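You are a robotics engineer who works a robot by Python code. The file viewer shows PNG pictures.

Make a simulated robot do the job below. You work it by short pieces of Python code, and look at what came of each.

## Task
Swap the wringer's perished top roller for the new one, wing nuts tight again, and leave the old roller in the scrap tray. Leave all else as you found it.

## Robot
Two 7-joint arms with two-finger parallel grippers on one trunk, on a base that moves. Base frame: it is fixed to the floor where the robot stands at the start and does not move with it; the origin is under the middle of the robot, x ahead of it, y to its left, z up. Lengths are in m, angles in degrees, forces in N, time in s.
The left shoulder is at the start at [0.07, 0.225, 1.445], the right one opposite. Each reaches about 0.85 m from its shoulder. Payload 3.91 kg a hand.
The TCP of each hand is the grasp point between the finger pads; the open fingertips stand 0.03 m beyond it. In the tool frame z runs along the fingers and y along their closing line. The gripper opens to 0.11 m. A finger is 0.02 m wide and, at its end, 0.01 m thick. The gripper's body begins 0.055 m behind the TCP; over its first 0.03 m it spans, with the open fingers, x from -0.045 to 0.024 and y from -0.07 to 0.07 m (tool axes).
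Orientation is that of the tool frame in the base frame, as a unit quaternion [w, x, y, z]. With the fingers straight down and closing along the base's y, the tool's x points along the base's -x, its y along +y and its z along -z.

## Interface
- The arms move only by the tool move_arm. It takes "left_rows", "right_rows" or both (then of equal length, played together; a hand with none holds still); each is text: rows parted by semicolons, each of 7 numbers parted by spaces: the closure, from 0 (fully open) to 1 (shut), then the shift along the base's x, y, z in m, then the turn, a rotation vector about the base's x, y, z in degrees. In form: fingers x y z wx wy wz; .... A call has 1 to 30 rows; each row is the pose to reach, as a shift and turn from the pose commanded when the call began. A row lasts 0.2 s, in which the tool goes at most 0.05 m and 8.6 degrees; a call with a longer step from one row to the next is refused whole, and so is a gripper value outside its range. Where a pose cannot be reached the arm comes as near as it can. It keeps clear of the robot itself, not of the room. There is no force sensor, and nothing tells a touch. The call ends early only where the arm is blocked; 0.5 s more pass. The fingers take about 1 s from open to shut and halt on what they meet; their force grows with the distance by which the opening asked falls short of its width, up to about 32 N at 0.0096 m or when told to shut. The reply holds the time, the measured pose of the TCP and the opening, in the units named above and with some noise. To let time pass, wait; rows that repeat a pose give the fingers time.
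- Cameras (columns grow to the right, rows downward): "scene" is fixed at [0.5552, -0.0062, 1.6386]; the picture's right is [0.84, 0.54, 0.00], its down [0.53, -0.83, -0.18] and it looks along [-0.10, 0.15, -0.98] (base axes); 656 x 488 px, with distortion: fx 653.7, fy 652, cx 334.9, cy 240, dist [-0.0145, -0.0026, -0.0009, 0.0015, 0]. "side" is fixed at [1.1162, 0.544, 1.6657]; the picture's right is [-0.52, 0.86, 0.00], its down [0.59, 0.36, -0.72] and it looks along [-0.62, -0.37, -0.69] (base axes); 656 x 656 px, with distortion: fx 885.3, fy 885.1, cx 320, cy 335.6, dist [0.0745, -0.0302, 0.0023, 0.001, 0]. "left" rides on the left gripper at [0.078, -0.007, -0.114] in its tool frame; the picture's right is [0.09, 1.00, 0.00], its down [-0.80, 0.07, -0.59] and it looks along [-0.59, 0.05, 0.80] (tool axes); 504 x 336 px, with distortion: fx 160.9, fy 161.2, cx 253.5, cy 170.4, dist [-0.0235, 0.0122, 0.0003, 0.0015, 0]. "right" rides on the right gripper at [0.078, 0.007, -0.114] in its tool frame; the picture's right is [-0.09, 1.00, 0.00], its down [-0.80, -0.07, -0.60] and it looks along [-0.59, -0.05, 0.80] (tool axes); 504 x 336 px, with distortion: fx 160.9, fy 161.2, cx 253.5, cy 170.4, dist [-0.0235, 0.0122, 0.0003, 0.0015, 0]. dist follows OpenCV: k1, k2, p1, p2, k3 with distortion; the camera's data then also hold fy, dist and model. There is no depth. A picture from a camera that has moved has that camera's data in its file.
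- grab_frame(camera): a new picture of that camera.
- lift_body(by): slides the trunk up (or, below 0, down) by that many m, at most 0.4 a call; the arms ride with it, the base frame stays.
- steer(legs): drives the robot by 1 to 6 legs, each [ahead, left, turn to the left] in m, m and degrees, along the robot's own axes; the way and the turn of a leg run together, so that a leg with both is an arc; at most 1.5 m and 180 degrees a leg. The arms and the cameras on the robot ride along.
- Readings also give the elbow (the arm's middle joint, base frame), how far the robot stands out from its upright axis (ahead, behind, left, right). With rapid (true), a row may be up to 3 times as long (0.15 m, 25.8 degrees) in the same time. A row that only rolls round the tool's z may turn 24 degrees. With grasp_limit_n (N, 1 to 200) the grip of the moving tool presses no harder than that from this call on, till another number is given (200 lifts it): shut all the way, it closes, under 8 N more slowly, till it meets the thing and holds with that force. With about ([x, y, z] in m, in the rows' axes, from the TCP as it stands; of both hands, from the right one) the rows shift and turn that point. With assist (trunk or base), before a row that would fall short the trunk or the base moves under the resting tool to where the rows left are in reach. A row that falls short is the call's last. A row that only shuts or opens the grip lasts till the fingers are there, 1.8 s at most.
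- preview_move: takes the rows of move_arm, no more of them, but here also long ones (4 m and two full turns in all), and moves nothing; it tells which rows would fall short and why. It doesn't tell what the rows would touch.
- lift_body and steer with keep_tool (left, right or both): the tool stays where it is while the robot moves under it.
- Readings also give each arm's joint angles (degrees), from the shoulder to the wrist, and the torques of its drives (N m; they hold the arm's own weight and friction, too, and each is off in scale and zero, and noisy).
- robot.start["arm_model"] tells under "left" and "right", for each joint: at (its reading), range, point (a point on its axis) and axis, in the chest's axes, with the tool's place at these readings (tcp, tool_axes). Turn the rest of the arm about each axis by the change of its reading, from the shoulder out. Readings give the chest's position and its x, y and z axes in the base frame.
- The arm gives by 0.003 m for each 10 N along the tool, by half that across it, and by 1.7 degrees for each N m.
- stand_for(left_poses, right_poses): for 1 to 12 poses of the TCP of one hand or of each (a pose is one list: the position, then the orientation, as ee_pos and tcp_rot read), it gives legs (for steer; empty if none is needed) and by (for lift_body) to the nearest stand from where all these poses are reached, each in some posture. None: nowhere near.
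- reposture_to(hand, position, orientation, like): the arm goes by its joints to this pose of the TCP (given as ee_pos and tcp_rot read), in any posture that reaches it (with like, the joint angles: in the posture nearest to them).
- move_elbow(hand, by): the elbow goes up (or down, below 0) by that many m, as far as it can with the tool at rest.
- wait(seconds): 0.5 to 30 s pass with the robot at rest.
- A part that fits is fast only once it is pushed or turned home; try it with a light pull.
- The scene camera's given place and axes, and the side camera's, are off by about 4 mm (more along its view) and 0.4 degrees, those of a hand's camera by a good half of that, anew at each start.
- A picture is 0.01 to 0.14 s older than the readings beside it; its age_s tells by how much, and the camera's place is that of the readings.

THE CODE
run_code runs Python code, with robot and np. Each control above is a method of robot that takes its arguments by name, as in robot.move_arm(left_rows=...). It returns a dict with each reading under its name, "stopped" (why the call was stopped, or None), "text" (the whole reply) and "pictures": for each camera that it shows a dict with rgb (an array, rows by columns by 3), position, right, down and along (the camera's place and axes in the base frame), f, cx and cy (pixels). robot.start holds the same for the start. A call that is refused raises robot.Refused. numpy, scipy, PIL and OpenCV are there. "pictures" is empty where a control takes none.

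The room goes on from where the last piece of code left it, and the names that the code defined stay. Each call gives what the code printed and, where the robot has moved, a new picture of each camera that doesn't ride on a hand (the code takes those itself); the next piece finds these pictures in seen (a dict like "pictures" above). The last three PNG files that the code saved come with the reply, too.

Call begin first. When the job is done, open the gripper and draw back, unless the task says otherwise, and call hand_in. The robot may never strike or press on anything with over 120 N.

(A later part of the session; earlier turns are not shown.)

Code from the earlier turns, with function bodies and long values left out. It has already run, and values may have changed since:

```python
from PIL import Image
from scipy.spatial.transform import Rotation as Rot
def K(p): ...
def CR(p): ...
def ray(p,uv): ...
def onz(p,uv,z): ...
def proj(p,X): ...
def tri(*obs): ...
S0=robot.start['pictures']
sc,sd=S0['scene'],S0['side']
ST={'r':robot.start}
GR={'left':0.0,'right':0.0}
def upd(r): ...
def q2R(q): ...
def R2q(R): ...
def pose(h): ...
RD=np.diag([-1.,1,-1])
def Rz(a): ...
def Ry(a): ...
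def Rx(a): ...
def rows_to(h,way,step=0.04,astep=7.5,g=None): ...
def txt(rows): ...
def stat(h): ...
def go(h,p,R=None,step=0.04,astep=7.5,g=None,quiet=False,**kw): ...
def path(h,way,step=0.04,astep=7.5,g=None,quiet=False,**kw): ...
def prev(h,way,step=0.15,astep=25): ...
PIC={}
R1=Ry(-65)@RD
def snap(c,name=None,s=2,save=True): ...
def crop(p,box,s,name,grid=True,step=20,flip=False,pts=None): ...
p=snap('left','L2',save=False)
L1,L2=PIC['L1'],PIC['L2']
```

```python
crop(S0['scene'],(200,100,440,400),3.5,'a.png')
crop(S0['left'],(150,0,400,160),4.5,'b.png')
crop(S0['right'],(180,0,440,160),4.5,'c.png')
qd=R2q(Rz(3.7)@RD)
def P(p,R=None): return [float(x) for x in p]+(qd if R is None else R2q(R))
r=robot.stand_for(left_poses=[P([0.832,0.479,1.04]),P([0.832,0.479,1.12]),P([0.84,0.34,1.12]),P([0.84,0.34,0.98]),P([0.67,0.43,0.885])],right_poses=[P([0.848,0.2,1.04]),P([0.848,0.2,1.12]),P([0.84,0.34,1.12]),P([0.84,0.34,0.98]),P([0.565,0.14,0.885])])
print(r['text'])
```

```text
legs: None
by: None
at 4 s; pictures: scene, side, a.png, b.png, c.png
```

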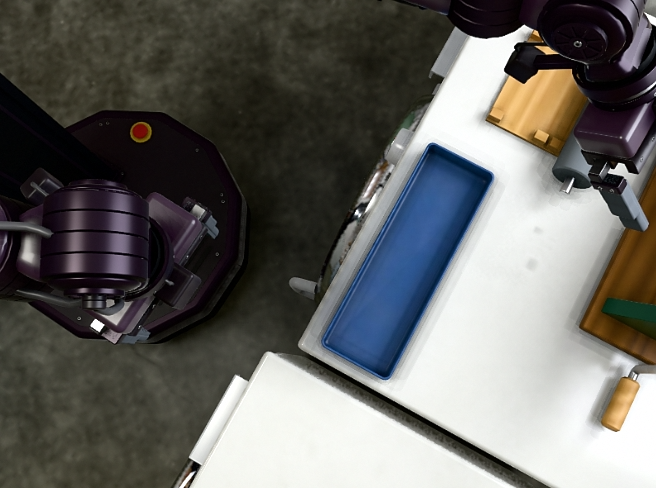

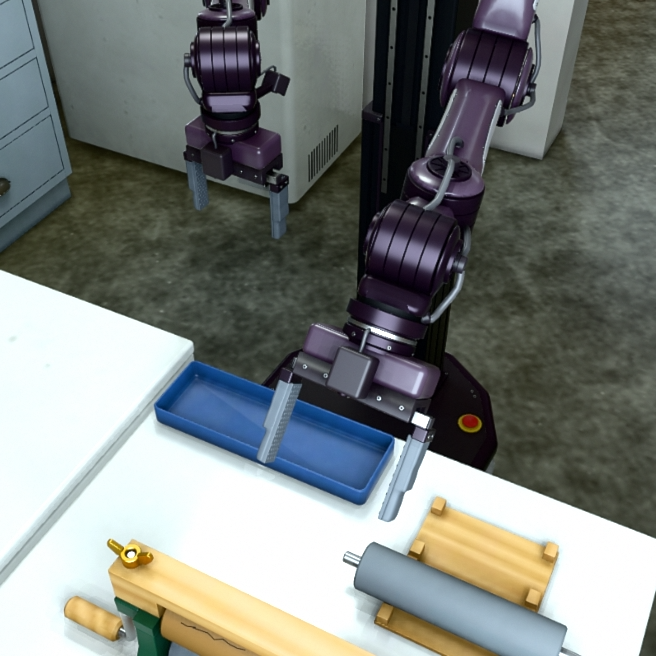

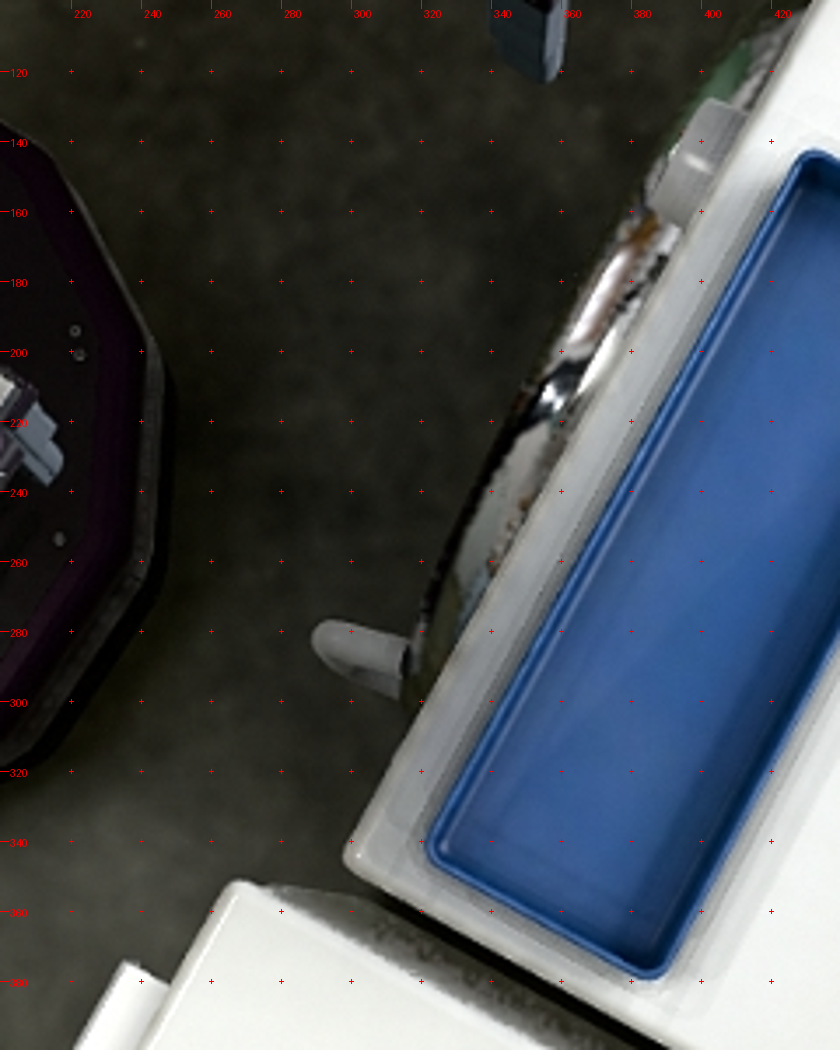

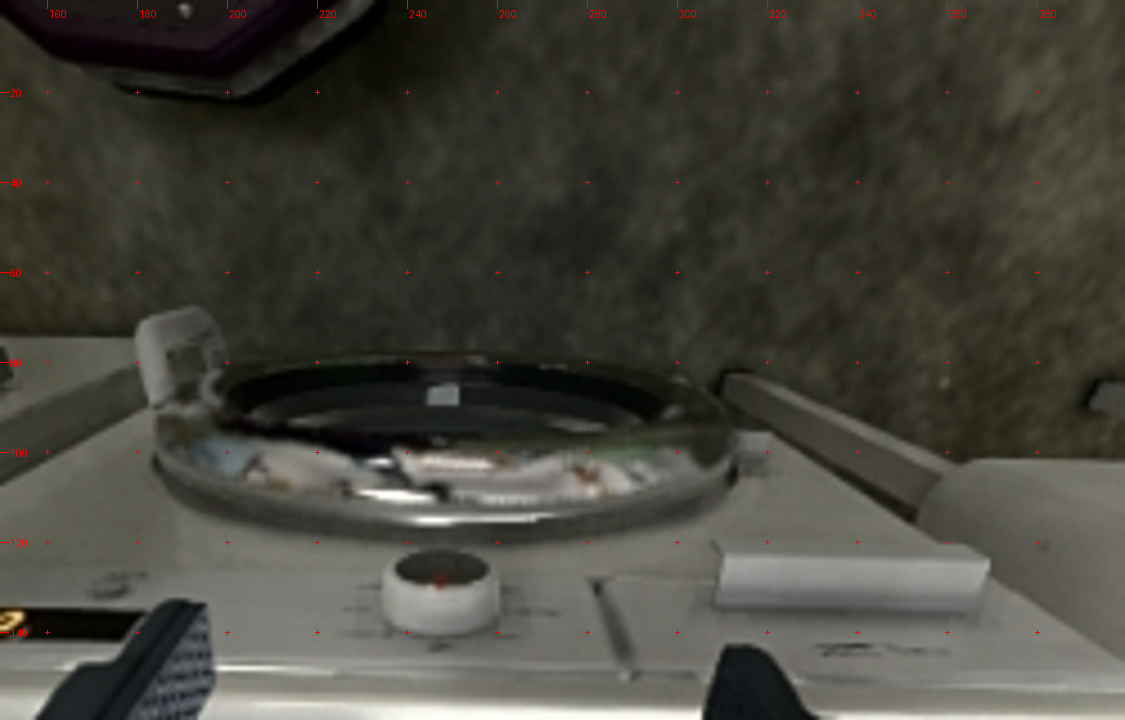

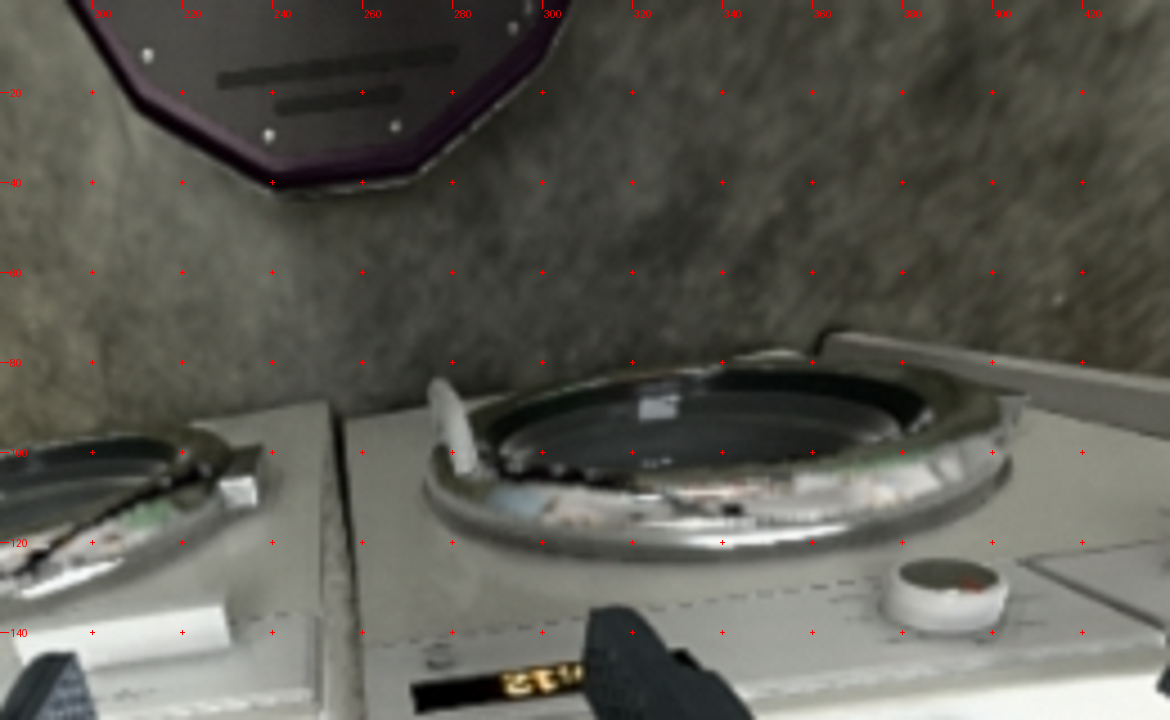

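```python
l0,r0=S0['left'],S0['right']
print('handle top',tri((l0,(182.5,73)),(r0,(277.5,86)),(sc,(292,282))))
print('knob',tri((l0,(247,126)),(r0,(390,127.5))))
print('hinge',tri((l0,(320.5,96)),(r0,(407,88))))
print('base corner top',tri((l0,(199,15)),(r0,(271,37))))
print('estop',tri((sc,(140,131)),(sd,(470,422))))
print('ring top',tri((l0,(248,106)),(r0,(342,110))))
print('sink leg',tri((l0,(310,83)),(r0,(363,75))))
for nm,kw in {'Lnut':dict(left_poses=[P([0.832,0.479,1.04])]),'Lnut2':dict(left_poses=[P([0.832,0.479,1.04]),P([0.832,0.479,1.10])]),'Rnut':dict(right_poses=[P([0.848,0.2,1.04])]),
 'both':dict(left_poses=[P([0.832,0.479,1.04])],right_poses=[P([0.848,0.2,1.04])]),
 'both2':dict(left_poses=[P([0.832,0.479,1.04]),P([0.832,0.479,1.09])],right_poses=[P([0.848,0.2,1.04]),P([0.848,0.2,1.09])]),
 'Lall':dict(left_poses=[P([0.832,0.479,1.04]),P([0.848,0.2,1.04])]),
 'Rall':dict(right_poses=[P([0.832,0.479,1.04]),P([0.848,0.2,1.04])]),
 }.items():
    print(nm,robot.stand_for(**kw)['text'].replace('\n',' '))
AM=robot.start['arm_model']
def fk(h,q,full=False):
    m=AM[h];R=np.eye(3);t=np.zeros(3);pts=[]
    for i in range(7):
        a=np.array(m['axis'][i]);a=a/np.linalg.norm(a);c=np.array(m['point'][i])
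        pts.append(R@c+t)
        Ri=Rot.from_rotvec(a*np.radians(q[i]-m['at'][i])).as_matrix()
        t=t+R@(c-Ri@c);R=R@Ri
    p=R@np.array(m['tcp'])+t;Rt=R@np.array(m['tool_axes']).T
    return (p,Rt,np.array(pts)) if full else (p,Rt)
r=ST['r'];C=np.array(r['chest axes']).T
p,Rt=fk('left',r['left_joint angles']);print(C@p+r['chest position'],r['left_ee_pos'])
print(fk('left',[0]*7,True))
```

```text
handle top (array([0.4143, 0.0641, 0.4757]), [0.0063, 0.009, 0.0043])
knob (array([0.4631, 0.2852, 0.7786]), [0.0003, 0.0003])
hinge (array([0.4461, 0.5217, 0.4982]), [0.0015, 0.0015])
base corner top (array([0.249 , 0.065 , 0.2307]), [0.0008, 0.0008])
estop (array([-0.0797,  0.1836,  0.2595]), [0.0037, 0.0037])
ring top (array([0.4867, 0.2816, 0.5517]), [0.0017, 0.0017])
sink leg (array([0.4619, 0.6271, 0.0253]), [0.0006, 0.0006])
Lnut legs: [[0.15, 0.225, 0.0], [0.0, 0.0, -30.0]] by: -0.1
Lnut2 legs: [[0.15, 0.225, 0.0], [0.0, 0.0, -30.0]] by: -0.1
Rnut legs: [[0.15, 0.15, 0.0], [0.0, 0.0, 60.0]] by: 0.0
both legs: None by: None
both2 legs: None by: None
Lall legs: [[0.15, 0.15, 0.0], [0.0, 0.0, -30.0]] by: -0.2
Rall legs: [[0.15, 0.3, 0.0], [0.0, 0.0, 60.0]] by: -0.1
[0.6988 0.3094 1.0708] [0.7024, 0.311, 1.0685]
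(array([ 0.0684,  0.2246, -0.8495]), array([[-1.    ,  0.    ,  0.0026],
       [ 0.    ,  1.    ,  0.0008],
       [-0.0026,  0.0008, -1.    ]]), array([[ 0.0663,  0.1539,  0.0005],
       [ 0.0663,  0.2239,  0.0005],
       [ 0.0665,  0.2239, -0.0895],
       [ 0.0871,  0.2242, -0.2994],
       [ 0.0678,  0.2243, -0.5844],
       [ 0.068 ,  0.2244, -0.6595],
       [ 0.0681,  0.2244, -0.7145]]))
at 4 s; pictures: scene, side
```

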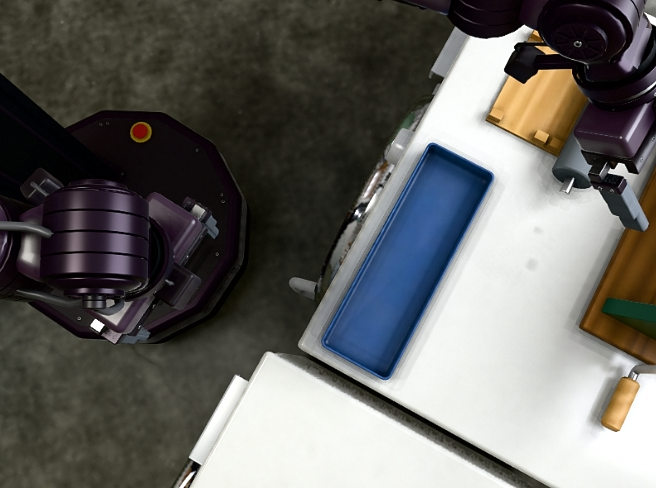

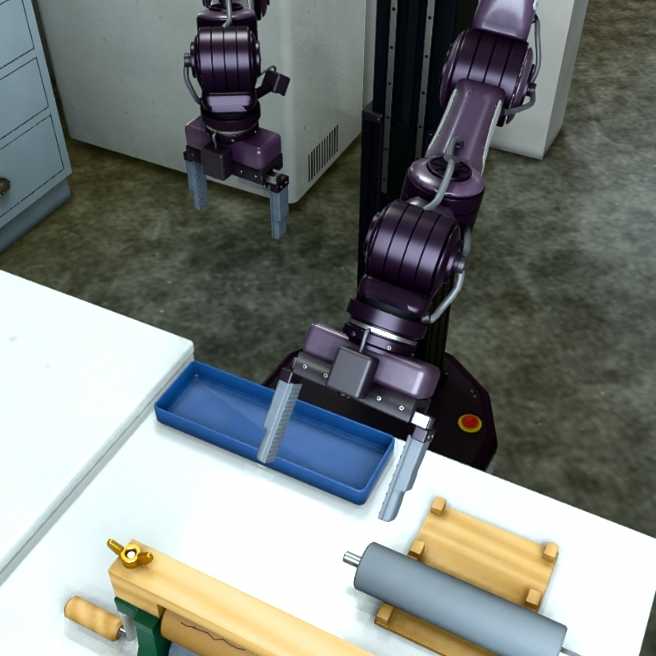

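```python
go('left',[0.48,0.29,1.06],Ry(-15)@RD)
go('right',[0.38,-0.23,1.02],RD)
r=upd(robot.steer(legs=[[0.14,0.2,0],[0,0,-35]]))
print(r['text'])
```

```text
left t 6.9 pos [0.4777 0.29   1.0598] z [ 0.252  0.    -0.968] y [0. 1. 0.] gap 0.1099 
   q [0.1, -4.3, 14.0, 110.4, -6.5, -95.0, -8.2] tq [8.56, 1.96, -0.89, 7.96, 0.03, 0.17, 0.02] stopped None
right t 9.5 pos [ 0.3769 -0.1498  1.0199] z [ 0.  0. -1.] y [0. 1. 0.] gap 0.11 
   q [-11.4, -8.6, -0.9, 113.8, -35.3, -105.1, 33.5] tq [5.71, -3.1, -1.23, 7.82, -0.06, -0.02, -0.02] stopped None
t: 12.8
left_ee_pos: [0.6982, 0.1683, 1.0601]
left_tcp_rot: [0.122, 0.294, 0.947, -0.037]
left_finger_gap: 0.1099
left_joint angles: [0.1, -4.2, 13.9, 110.4, -6.5, -95.1, -8.1]
left_joint torques: [7.87, 2.6, -0.14, 7.97, 0.06, 0.28, 0.0]
left_elbow: [0.3342, 0.3209, 1.1446]
right_ee_pos: [0.3659, -0.1376, 1.0198]
right_tcp_rot: [0.0, 0.295, 0.955, 0.002]
right_finger_gap: 0.11
right_joint angles: [-11.5, -8.6, -0.8, 113.9, -35.3, -105.0, 33.4]
right_joint torques: [6.5, -2.74, -1.75, 7.6, -0.06, 0.05, 0.0]
right_elbow: [0.0666, 0.0347, 1.1519]
trunk travel left (down, up): [-0.94, 0.0]
robot x, y, heading: [0.1452, 0.1988, -34.7]
stands out: [0.506, 0.265, 0.359, 0.288]
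chest position: [0.1425, 0.1969, 1.4443]
chest axes: [[0.8255, -0.5644, -0.0025], [0.5644, 0.8255, 0.0005], [0.0018, -0.0018, 1.0]]
at 13 s; pictures: scene, side
```

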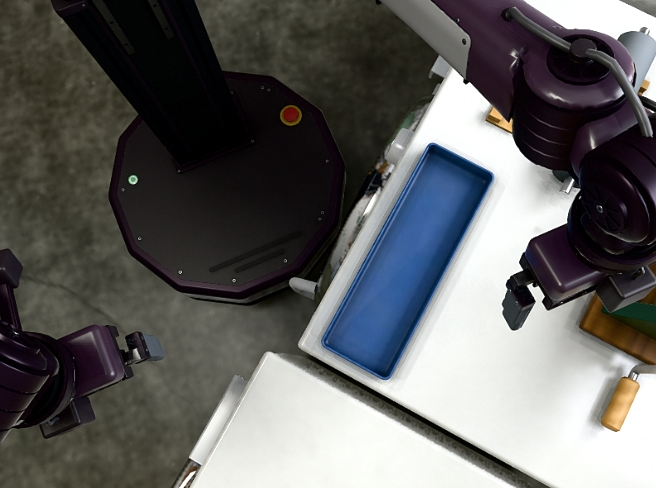

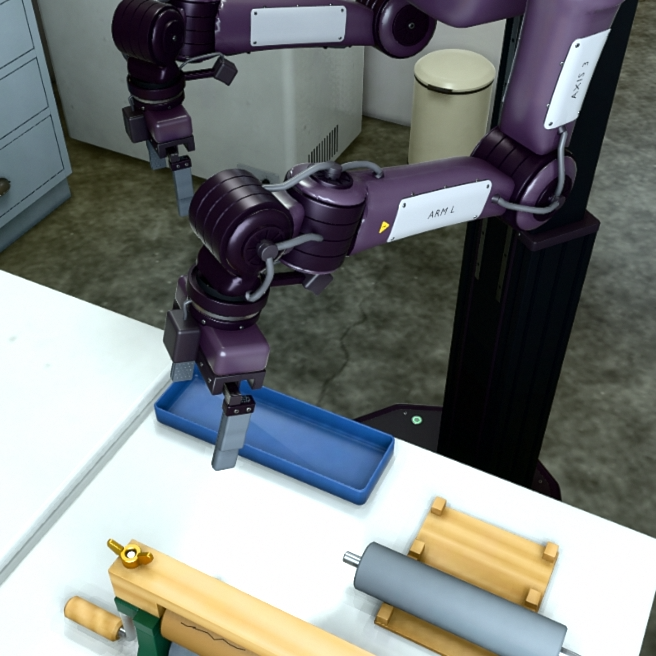

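```python
def path(h,way,step=0.04,astep=7.5,g=None,quiet=False,**kw):
    rows=rows_to(h,way,step,astep,g)
    if g is not None: GR[h]=g
    base=np.zeros(3);Rb=np.eye(3)
    while rows:
        ch,rows=rows[:30],rows[30:]
        cc=[[r[0],*(np.array(r[1:4])-base),*np.degrees(Rot.from_matrix(Rot.from_rotvec(np.radians(r[4:7])).as_matrix()@Rb.T).as_rotvec())] for r in ch]
        r=upd(robot.move_arm(**{h+'_rows':txt(cc)},**kw))
        base=np.array(ch[-1][1:4]);Rb=Rot.from_rotvec(np.radians(ch[-1][4:7])).as_matrix()
        extra=[l for l in r['text'].split('\n') if l.split(':')[0] not in ST0K]
        if extra: print('NOTE',extra)
        if r['stopped']: print('STOPPED',r['stopped']);break
    e=pose(h)[0]-np.array(way[-1][0])
    if np.linalg.norm(e)>0.004: print('ERR',e)
    if not quiet: stat(h)
    return r
ST0K=set(robot.start.keys())
YAW=3.7
def D(a=0): return Rz(YAW+a)@RD
prev('left',[([0.76,0.2,1.11],D()),([0.848,0.2,1.11],D())])
path('left',[([0.76,0.2,1.11],D()),([0.848,0.2,1.11],D())])
p=snap('left','R1',save=False); crop(p,(130,0,380,190),5,'a.png',flip=True)
```

```text
left hand would fall short: row 1, 2, 3 (row 1: the arm would meet the robot's body; short by 0.04 m and 20.0 degrees; another posture of the arm reaches the last pose; with assist the robot looks for a place from which the rows are in reach)
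NOTE ["left hand out of reach, approached as far as the arm can: row 1 (row 1: the arm would meet the robot's body; short by 0.011 m and 6.0 degrees)", "left joints allow a turn about the tool's z of: [100.0, -230.0]"]
ERR [-0.1455 -0.0298 -0.0464]
left t 13.5 pos [0.7025 0.1702 1.0636] z [ 0.208 -0.128 -0.97 ] y [0.546 0.838 0.006] gap 0.1099 
   q [0.7, -3.3, 13.3, 109.9, -5.8, -95.9, -6.8] tq [8.24, 1.73, -0.28, 7.91, 0.04, 0.23, -0.03] stopped None
at 13 s; pictures: scene, side, a.png
```

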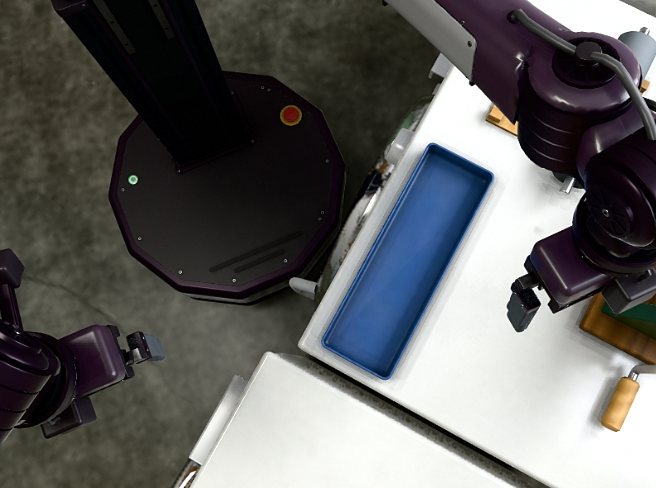

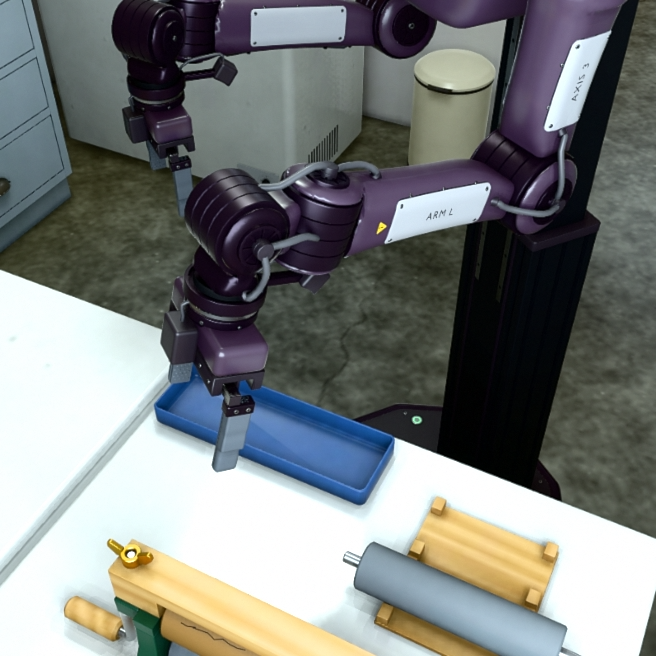

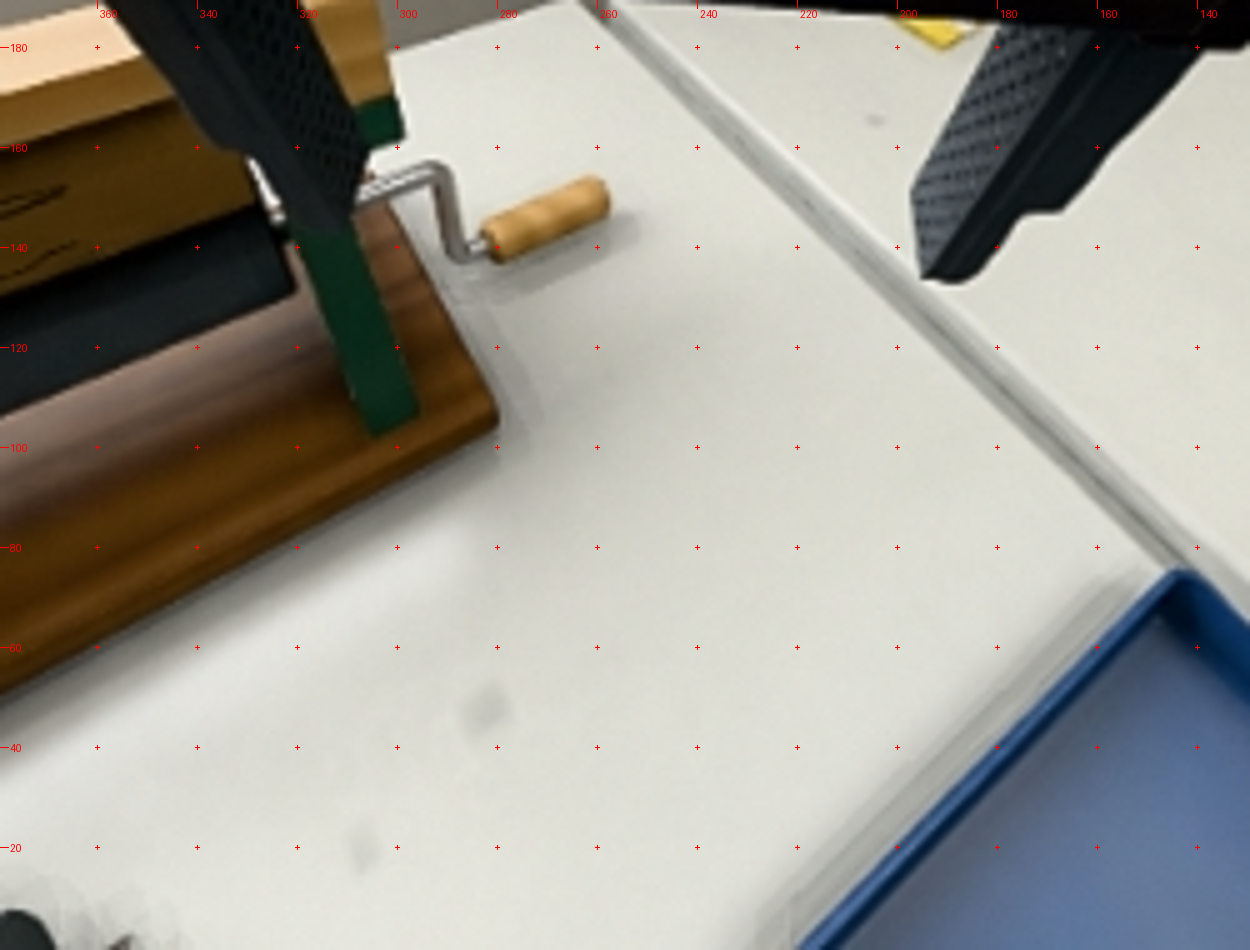

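```python
r=upd(robot.move_elbow(hand='left',by=0.15)); print(r['text'])
prev('left',[([0.76,0.2,1.11],D()),([0.848,0.2,1.11],D())])
```

```text
t: 15.4
left_ee_pos: [0.7007, 0.1705, 1.062]
left_tcp_rot: [0.12, 0.284, 0.951, -0.033]
left_finger_gap: 0.1099
left_joint angles: [8.3, 15.6, -13.7, 102.5, 78.3, -103.3, -61.3]
left_joint torques: [10.12, 3.75, 2.64, 6.89, -0.17, 0.08, 0.05]
left_elbow: [0.4182, 0.3732, 1.1623]
left hand out of reach, approached as far as the arm can: row 1
right_ee_pos: [0.3693, -0.137, 1.0186]
right_tcp_rot: [-0.001, 0.296, 0.955, 0.0]
right_finger_gap: 0.11
right_joint angles: [-11.4, -8.5, -0.9, 113.8, -35.3, -105.0, 33.5]
right_joint torques: [5.54, -3.12, -1.28, 8.22, -0.05, -0.09, -0.04]
right_elbow: [0.0603, 0.035, 1.1514]
trunk travel left (down, up): [-0.94, 0.0]
robot x, y, heading: [0.1452, 0.1988, -34.7]
stands out: [0.508, 0.265, 0.368, 0.286]
chest position: [0.1457, 0.1978, 1.4446]
chest axes: [[0.8255, -0.5644, -0.003], [0.5644, 0.8255, -0.0009], [0.003, -0.001, 1.0]]
left hand would fall short: row 1, 2, 3 (row 1: the arm would meet the robot's body; short by 0.038 m and 18.0 degrees; another posture of the arm reaches the last pose; with assist the robot looks for a place from which the rows are in reach)
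at 15 s; pictures: scene, side
```

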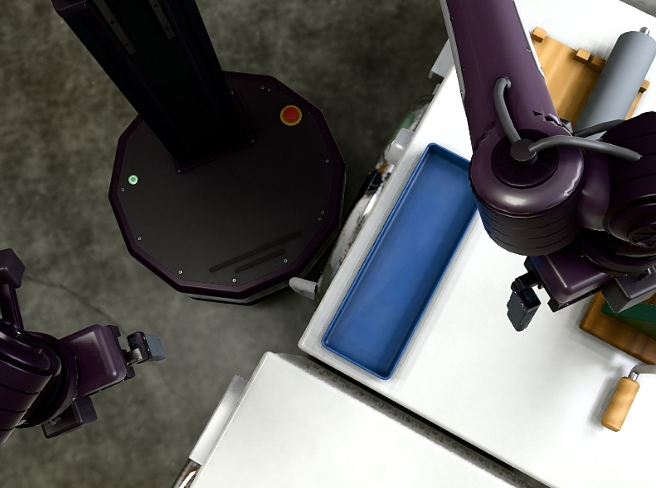

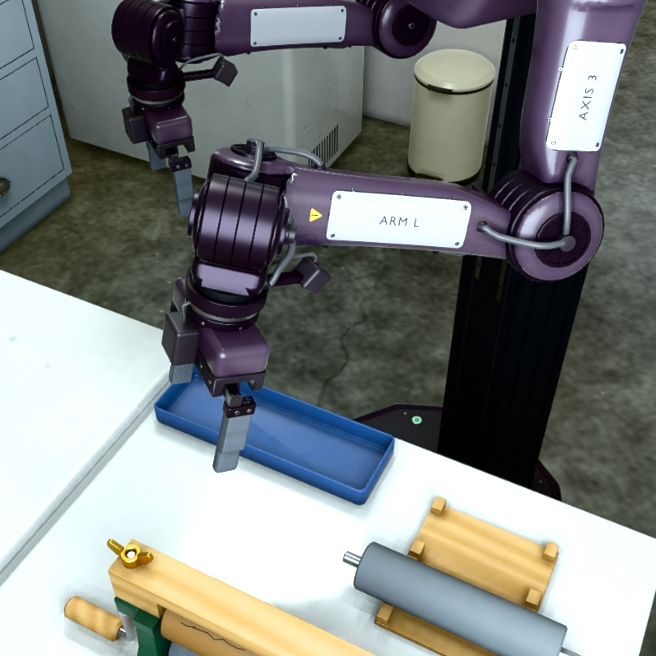

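```python
r=upd(robot.move_elbow(hand='left',by=-0.03)); stat('left')
r=upd(robot.steer(legs=[[-0.037,-0.075,0]])); print(r['text'])
def shoulder():
    r=ST['r'];C=np.array(r['chest axes']).T
    return C@np.array(AM['left']['point'][1])+r['chest position']
s=shoulder();print(s,np.linalg.norm(s[:2]-[0.848,0.2]),np.linalg.norm(s[:2]-[0.832,0.479]))
r=prev('left',[([0.76,0.15,1.10],Ry(-15)@D(-20)),([0.848,0.2,1.10],Ry(-10)@D())])
```

```text
left t 16.7 pos [0.7003 0.1707 1.0625] z [ 0.206 -0.136 -0.969] y [ 0.551  0.835 -0.001] gap 0.1099 
   q [1.1, 3.3, 2.2, 108.8, 32.7, -96.5, -32.9] tq [8.0, 1.92, 0.85, 8.02, 0.02, 0.28, -0.07] stopped None
t: 18.4
left_ee_pos: [0.6256, 0.1276, 1.0622]
left_tcp_rot: [0.12, 0.285, 0.95, -0.036]
left_finger_gap: 0.1099
left_joint angles: [1.1, 3.3, 2.1, 108.7, 32.9, -96.4, -33.0]
left_joint torques: [8.93, 2.22, 1.25, 7.64, -0.17, 0.32, -0.02]
left_elbow: [0.2841, 0.3043, 1.1456]
right_ee_pos: [0.2929, -0.1798, 1.0188]
right_tcp_rot: [0.0, 0.296, 0.955, 0.002]
right_finger_gap: 0.11
right_joint angles: [-11.4, -8.6, -0.9, 113.7, -35.3, -105.0, 33.5]
right_joint torques: [6.44, -2.54, -1.68, 7.65, 0.03, -0.07, -0.02]
right_elbow: [-0.0099, -0.0093, 1.1485]
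trunk travel left (down, up): [-0.94, 0.0]
robot x, y, heading: [0.0672, 0.1587, -34.2]
stands out: [0.506, 0.265, 0.361, 0.289]
chest position: [0.069, 0.154, 1.445]
chest axes: [[0.8255, -0.5644, -0.0014], [0.5644, 0.8255, 0.0013], [0.0005, -0.0019, 1.0]]
[0.2501 0.3014 1.4457] 0.6064388501020461 0.6083964016930837
every row is in reach
at 18 s; pictures: scene, side
```

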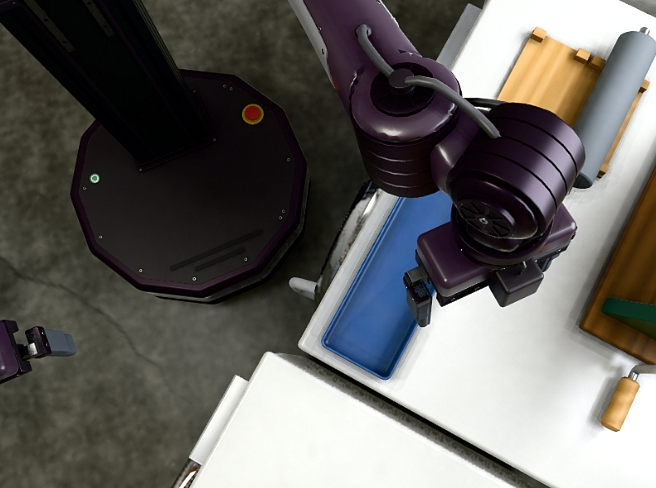

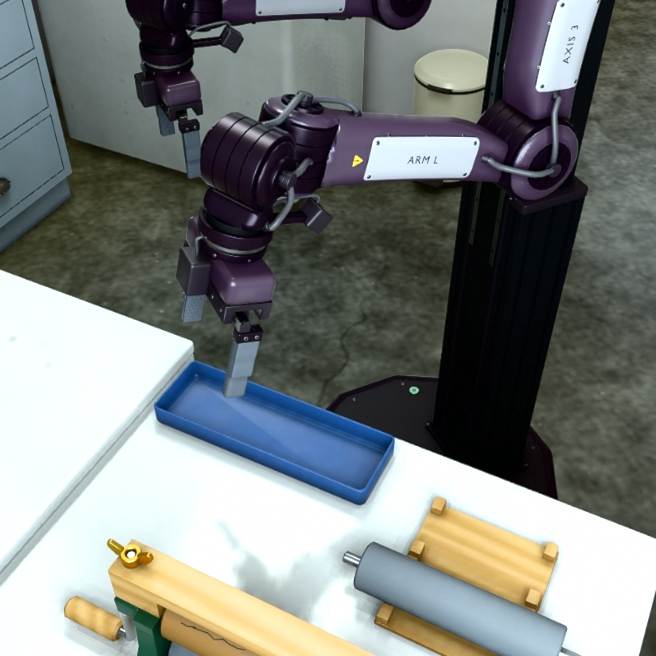

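```python
path('left',[([0.76,0.15,1.10],Ry(-15)@D(-20)),([0.848,0.2,1.10],Ry(-10)@D())])
p=snap('left','R1',save=False); crop(p,(150,20,370,190),5,'a.png',flip=True)
go('left',[0.848,0.2,1.09],D())
p=snap('left','R2',save=False); crop(p,(150,20,370,190),5,'b.png',flip=True)
```

```text
NOTE ["left joints allow a turn about the tool's z of: [270.0, -310.0]"]
ERR [ 0.0034  0.0029 -0.0023]
left t 20.8 pos [0.8514 0.2029 1.0977] z [ 0.169  0.002 -0.986] y [-0.073  0.997 -0.01 ] gap 0.1099 
   q [44.8, 14.6, 10.9, 52.6, 47.7, -89.3, -27.1] tq [17.69, 5.55, -0.14, 8.22, -0.01, 0.24, 0.02] stopped None
NOTE ["left joints allow a turn about the tool's z of: [240.0, -220.0]"]
left t 22.4 pos [0.8459 0.198  1.0912] z [ 0.    -0.004 -1.   ] y [-0.056  0.998 -0.004] gap 0.1099 
   q [52.3, 16.5, 9.6, 38.9, 43.1, -93.6, -24.2] tq [19.0, 6.39, -0.03, 7.85, -0.02, 0.11, 0.01] stopped None
at 22 s; pictures: scene, side, a.png, b.png
```

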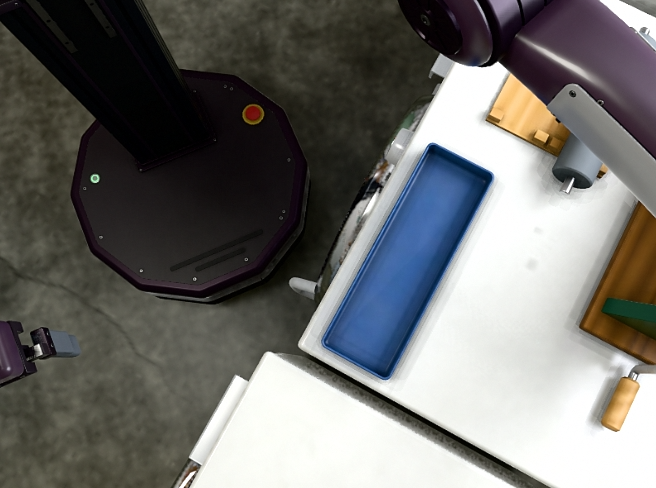

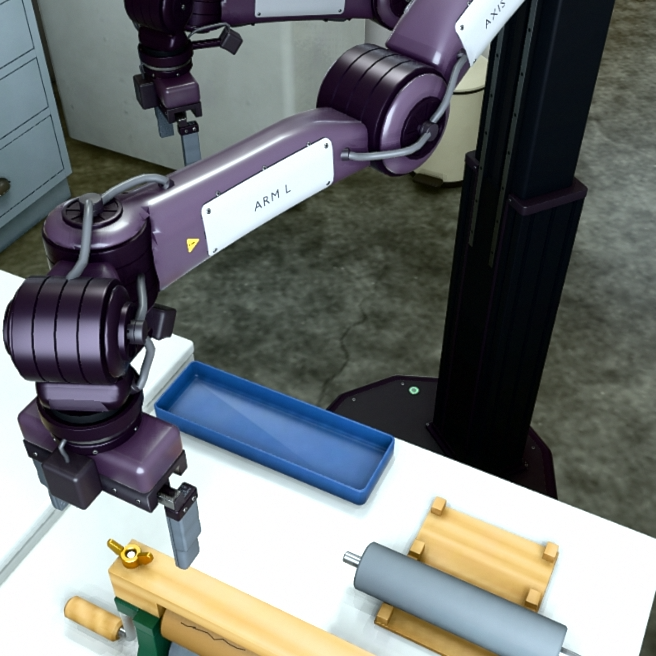

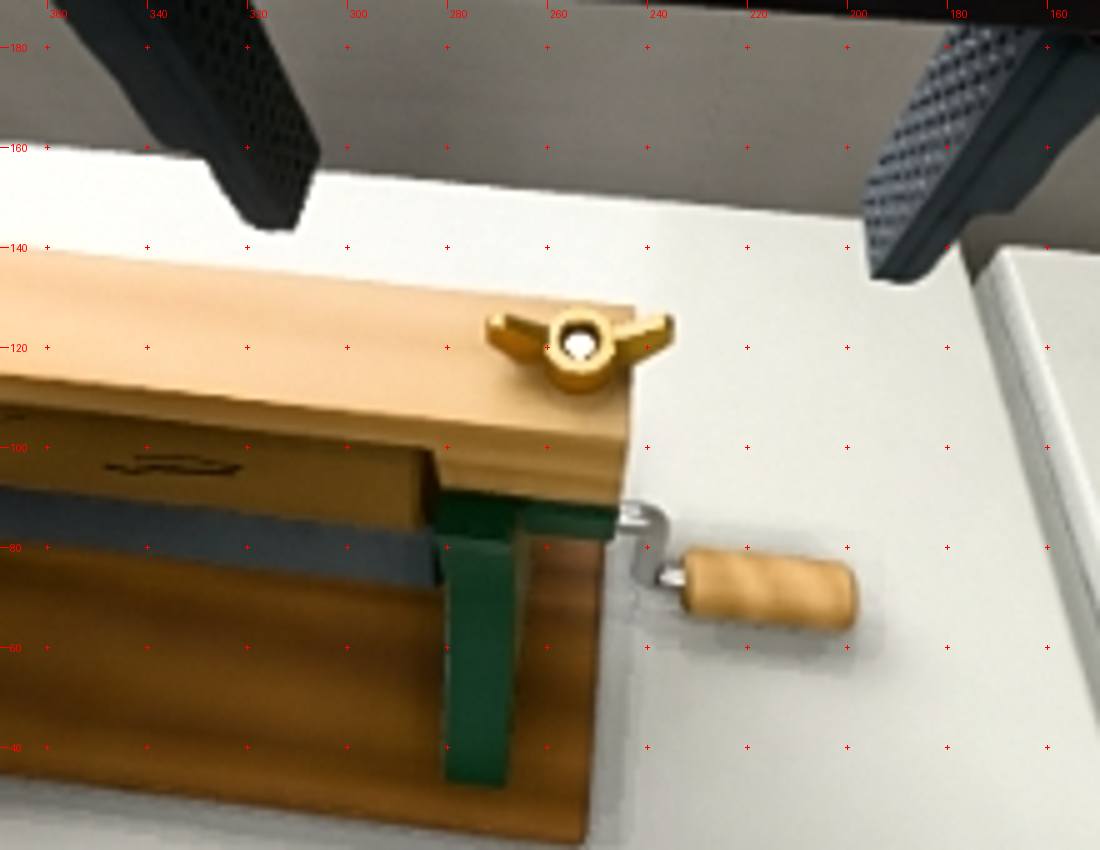

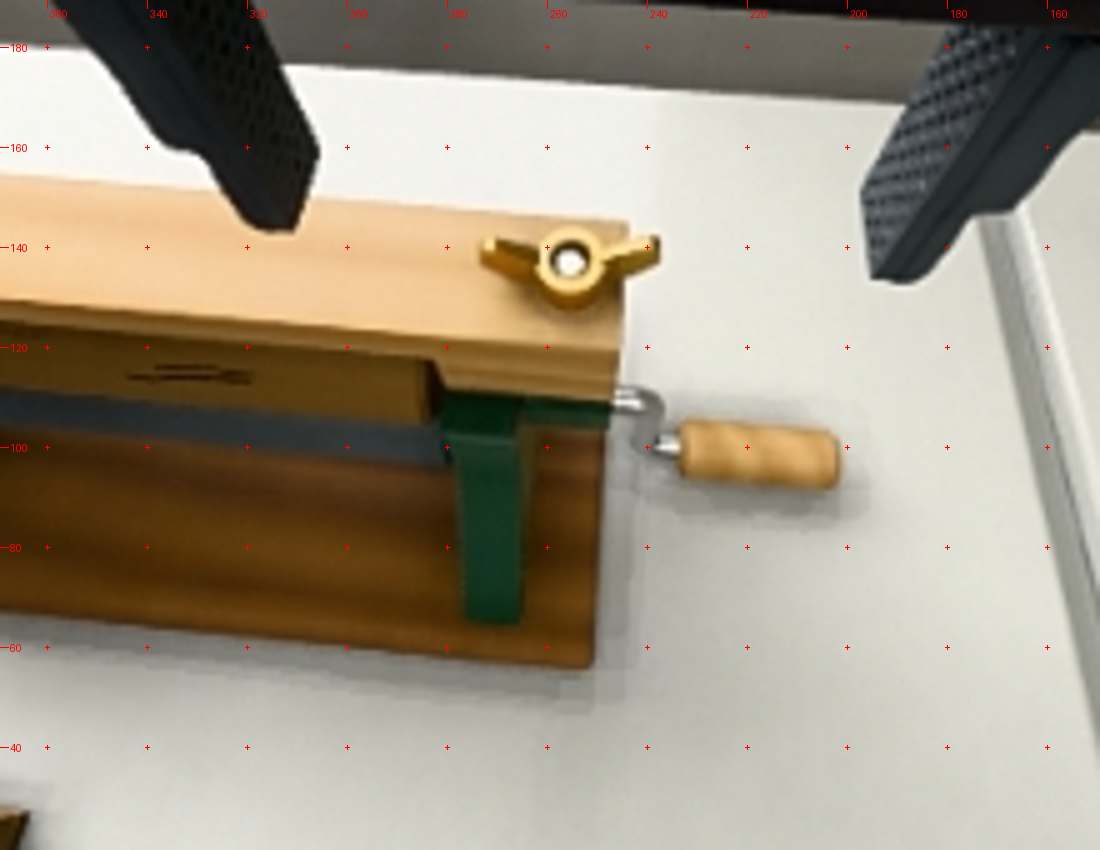

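```python
for i in range(8):
    r=upd(robot.wait(seconds=0.5))
    print(r['t'],r['left_ee_pos'],r['left_tcp_rot'],r['right_ee_pos'],r['chest position'],r['robot x, y, heading'],r['left_joint angles'])
for i in range(4):
    p=snap('left',save=False); r=ST['r']; print(r['t'],p['position'],p['along'],r['left_ee_pos'])
```

```text
22.9 [0.8464, 0.1982, 1.0915] [0.0, -0.03, 1.0, -0.002] [0.2947, -0.1797, 1.0198] [0.0745, 0.1544, 1.4442] [0.0675, 0.1588, -34.1] [52.4, 16.6, 9.6, 38.8, 43.0, -93.5, -24.2]
23.4 [0.8464, 0.1983, 1.0914] [0.0, -0.03, 1.0, -0.002] [0.2947, -0.1797, 1.0198] [0.0745, 0.1544, 1.4442] [0.0675, 0.1588, -34.1] [52.3, 16.6, 9.6, 38.8, 43.0, -93.5, -24.2]
23.9 [0.8463, 0.1983, 1.0914] [0.0, -0.03, 1.0, -0.002] [0.2947, -0.1797, 1.0198] [0.0745, 0.1544, 1.4442] [0.0675, 0.1588, -34.1] [52.3, 16.6, 9.6, 38.9, 43.0, -93.5, -24.2]
24.4 [0.8463, 0.1982, 1.0914] [0.0, -0.03, 1.0, -0.002] [0.2947, -0.1797, 1.0198] [0.0745, 0.1544, 1.4442] [0.0675, 0.1588, -34.1] [52.3, 16.6, 9.6, 38.8, 43.1, -93.5, -24.2]
25.0 [0.8463, 0.1982, 1.0914] [0.0, -0.03, 1.0, -0.002] [0.2947, -0.1797, 1.0198] [0.0745, 0.1544, 1.4442] [0.0675, 0.1588, -34.1] [52.3, 16.6, 9.6, 38.8, 43.1, -93.5, -24.2]
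25.5 [0.8463, 0.1982, 1.0914] [0.0, -0.03, 1.0, -0.002] [0.2947, -0.1797, 1.0198] [0.0745, 0.1544, 1.4442] [0.0675, 0.1588, -34.1] [52.3, 16.6, 9.6, 38.8, 43.1, -93.5, -24.2]
26.0 [0.8463, 0.1983, 1.0914] [0.0, -0.03, 1.0, -0.002] [0.2947, -0.1797, 1.0198] [0.0745, 0.1544, 1.4442] [0.0675, 0.1588, -34.1] [52.3, 16.6, 9.6, 38.8, 43.1, -93.5, -24.2]
26.5 [0.8464, 0.1982, 1.0914] [0.0, -0.03, 1.0, -0.002] [0.2947, -0.1797, 1.0198] [0.0745, 0.1544, 1.4442] [0.0675, 0.1588, -34.1] [52.3, 16.6, 9.6, 38.8, 43.1, -93.5, -24.2]
26.5 [0.7709 0.1864 1.2054] [ 0.5903  0.0849 -0.8027] [0.8464, 0.1982, 1.0914]
26.5 [0.7709 0.1864 1.2054] [ 0.5903  0.0849 -0.8027] [0.8464, 0.1982, 1.0914]
26.5 [0.7709 0.1864 1.2054] [ 0.5903  0.0849 -0.8027] [0.8464, 0.1982, 1.0914]
26.5 [0.7709 0.1864 1.2054] [ 0.5903  0.0849 -0.8027] [0.8464, 0.1982, 1.0914]
at 26 s; pictures: scene, side
```

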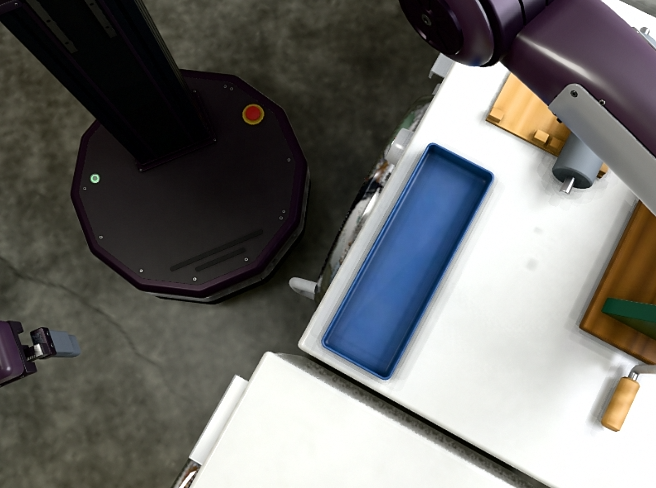

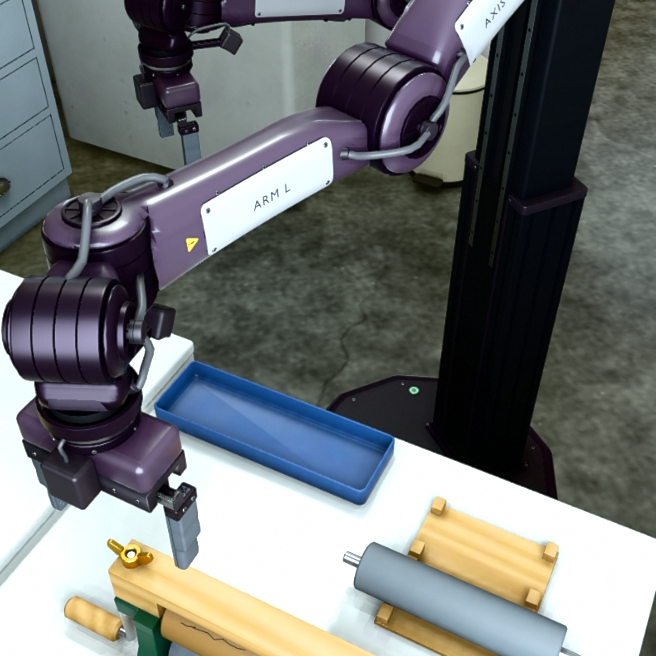

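```python
def yaw(h='left'):
    R=pose(h)[1]; return np.degrees(np.arctan2(-R[0,1],R[1,1]))
def fine(h,p,R=None,tol=0.0004,atol=0.3,n=3,quiet=True,axes=(1,1,1)):
    for i in range(n):
        p0,R0=pose(h); e=(np.array(p)-p0)*np.array(axes)
        a=0 if R is None else np.degrees(np.linalg.norm(Rot.from_matrix(R@R0.T).as_rotvec()))
        if np.linalg.norm(e)<tol and a<atol: break
        rows=rows_to(h,[(p0+e,R)]); rows.append(rows[-1])
        r=upd(robot.move_arm(**{h+'_rows':txt(rows)}))
        if r['stopped']: print('STOPPED',r['stopped']);break
    if not quiet: stat(h)
def roll(a,h='left',step=20,dz=0,g=None,quiet=True,**kw):
    g=GR[h] if g is None else g; GR[h]=g
    n=int(np.ceil(abs(a)/step))
    rows=[[g,0,0,dz*i/n,0,0,a*i/n] for i in range(1,n+1)]
    r=upd(robot.move_arm(**{h+'_rows':txt(rows)},**kw))
    extra=[l for l in r['text'].split('\n') if l.split(':')[0] not in ST0K and not l.startswith('left joints allow')]
    if extra or r['stopped']: print('NOTE',extra,r['stopped'])
    if not quiet: stat(h)
    return r
ST0K.add("left joints allow a turn about the tool's z of")
def mosaic(ps,box,s,name,cols=3,flip=False,pts=None,step=10):
    ims=[crop(p,box,s,'_t.bmp',flip=flip,pts=pts,step=step) for p in ps]
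    w,h=ims[0].size;rows=(len(ims)+cols-1)//cols
    M=Image.new('RGB',(w*min(cols,len(ims)),h*rows))
    for i,im in enumerate(ims): M.paste(im,((i%cols)*w,(i//cols)*h))
    M.save(name)
NR=np.array([0.848,0.2005])
VR=[]
cur=0
for a in (-120,-60,0,60,120,180):
    roll(a-cur);cur=a
    fine('left',[*NR,1.085],D(a))
    stat('left')
    VR.append(snap('left',save=False))
mosaic(VR,(225,112,285,167),7,'a.png')
```

```text
left t 30.5 pos [0.8479 0.1992 1.0847] z [ 0.004  0.    -1.   ] y [ 0.896 -0.445  0.004] gap 0.1099 
   q [46.1, 19.2, 19.4, 46.4, -16.8, -95.2, -92.3] tq [17.38, 6.42, 0.54, 8.57, -0.02, 0.07, -0.05] stopped None
left t 33.7 pos [0.8488 0.2013 1.0862] z [-0.005 -0.004 -1.   ] y [ 0.833  0.554 -0.006] gap 0.1099 
   q [47.3, 17.6, 14.0, 45.2, 17.1, -95.2, -61.4] tq [18.23, 6.03, -0.03, 8.0, 0.03, 0.09, 0.01] stopped None
left t 37.3 pos [0.8477 0.2018 1.0849] z [ 0.    -0.004 -1.   ] y [-0.064  0.998 -0.004] gap 0.1099 
   q [52.7, 16.5, 10.9, 37.3, 42.8, -92.1, -24.4] tq [19.1, 6.22, -0.66, 7.6, 0.01, -0.04, 0.0] stopped None
left t 40.3 pos [0.8473 0.1993 1.086 ] z [-0.007  0.    -1.   ] y [-0.895  0.446  0.007] gap 0.1099 
   q [62.7, 15.0, 15.7, 22.4, 59.9, -81.8, 17.8] tq [19.18, 4.41, -1.03, 7.97, 0.13, -0.06, -0.08] stopped None
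left t 43.3 pos [0.8477 0.2017 1.0849] z [-0.002  0.001 -1.   ] y [-0.832 -0.555  0.001] gap 0.1099 
   q [67.2, 15.1, 20.9, 15.9, 63.7, -74.8, 73.1] tq [19.85, 3.97, -1.27, 7.04, -0.04, -0.02, 0.01] stopped None
left t 46.7 pos [0.8459 0.2004 1.0864] z [ 0.004  0.002 -1.   ] y [ 0.062 -0.998 -0.002] gap 0.1099 
   q [67.0, 14.7, 21.8, 16.8, 65.7, -74.0, 131.0] tq [19.94, 3.5, -1.63, 6.95, -0.06, 0.01, 0.02] stopped None
at 47 s; pictures: scene, side, a.png
```

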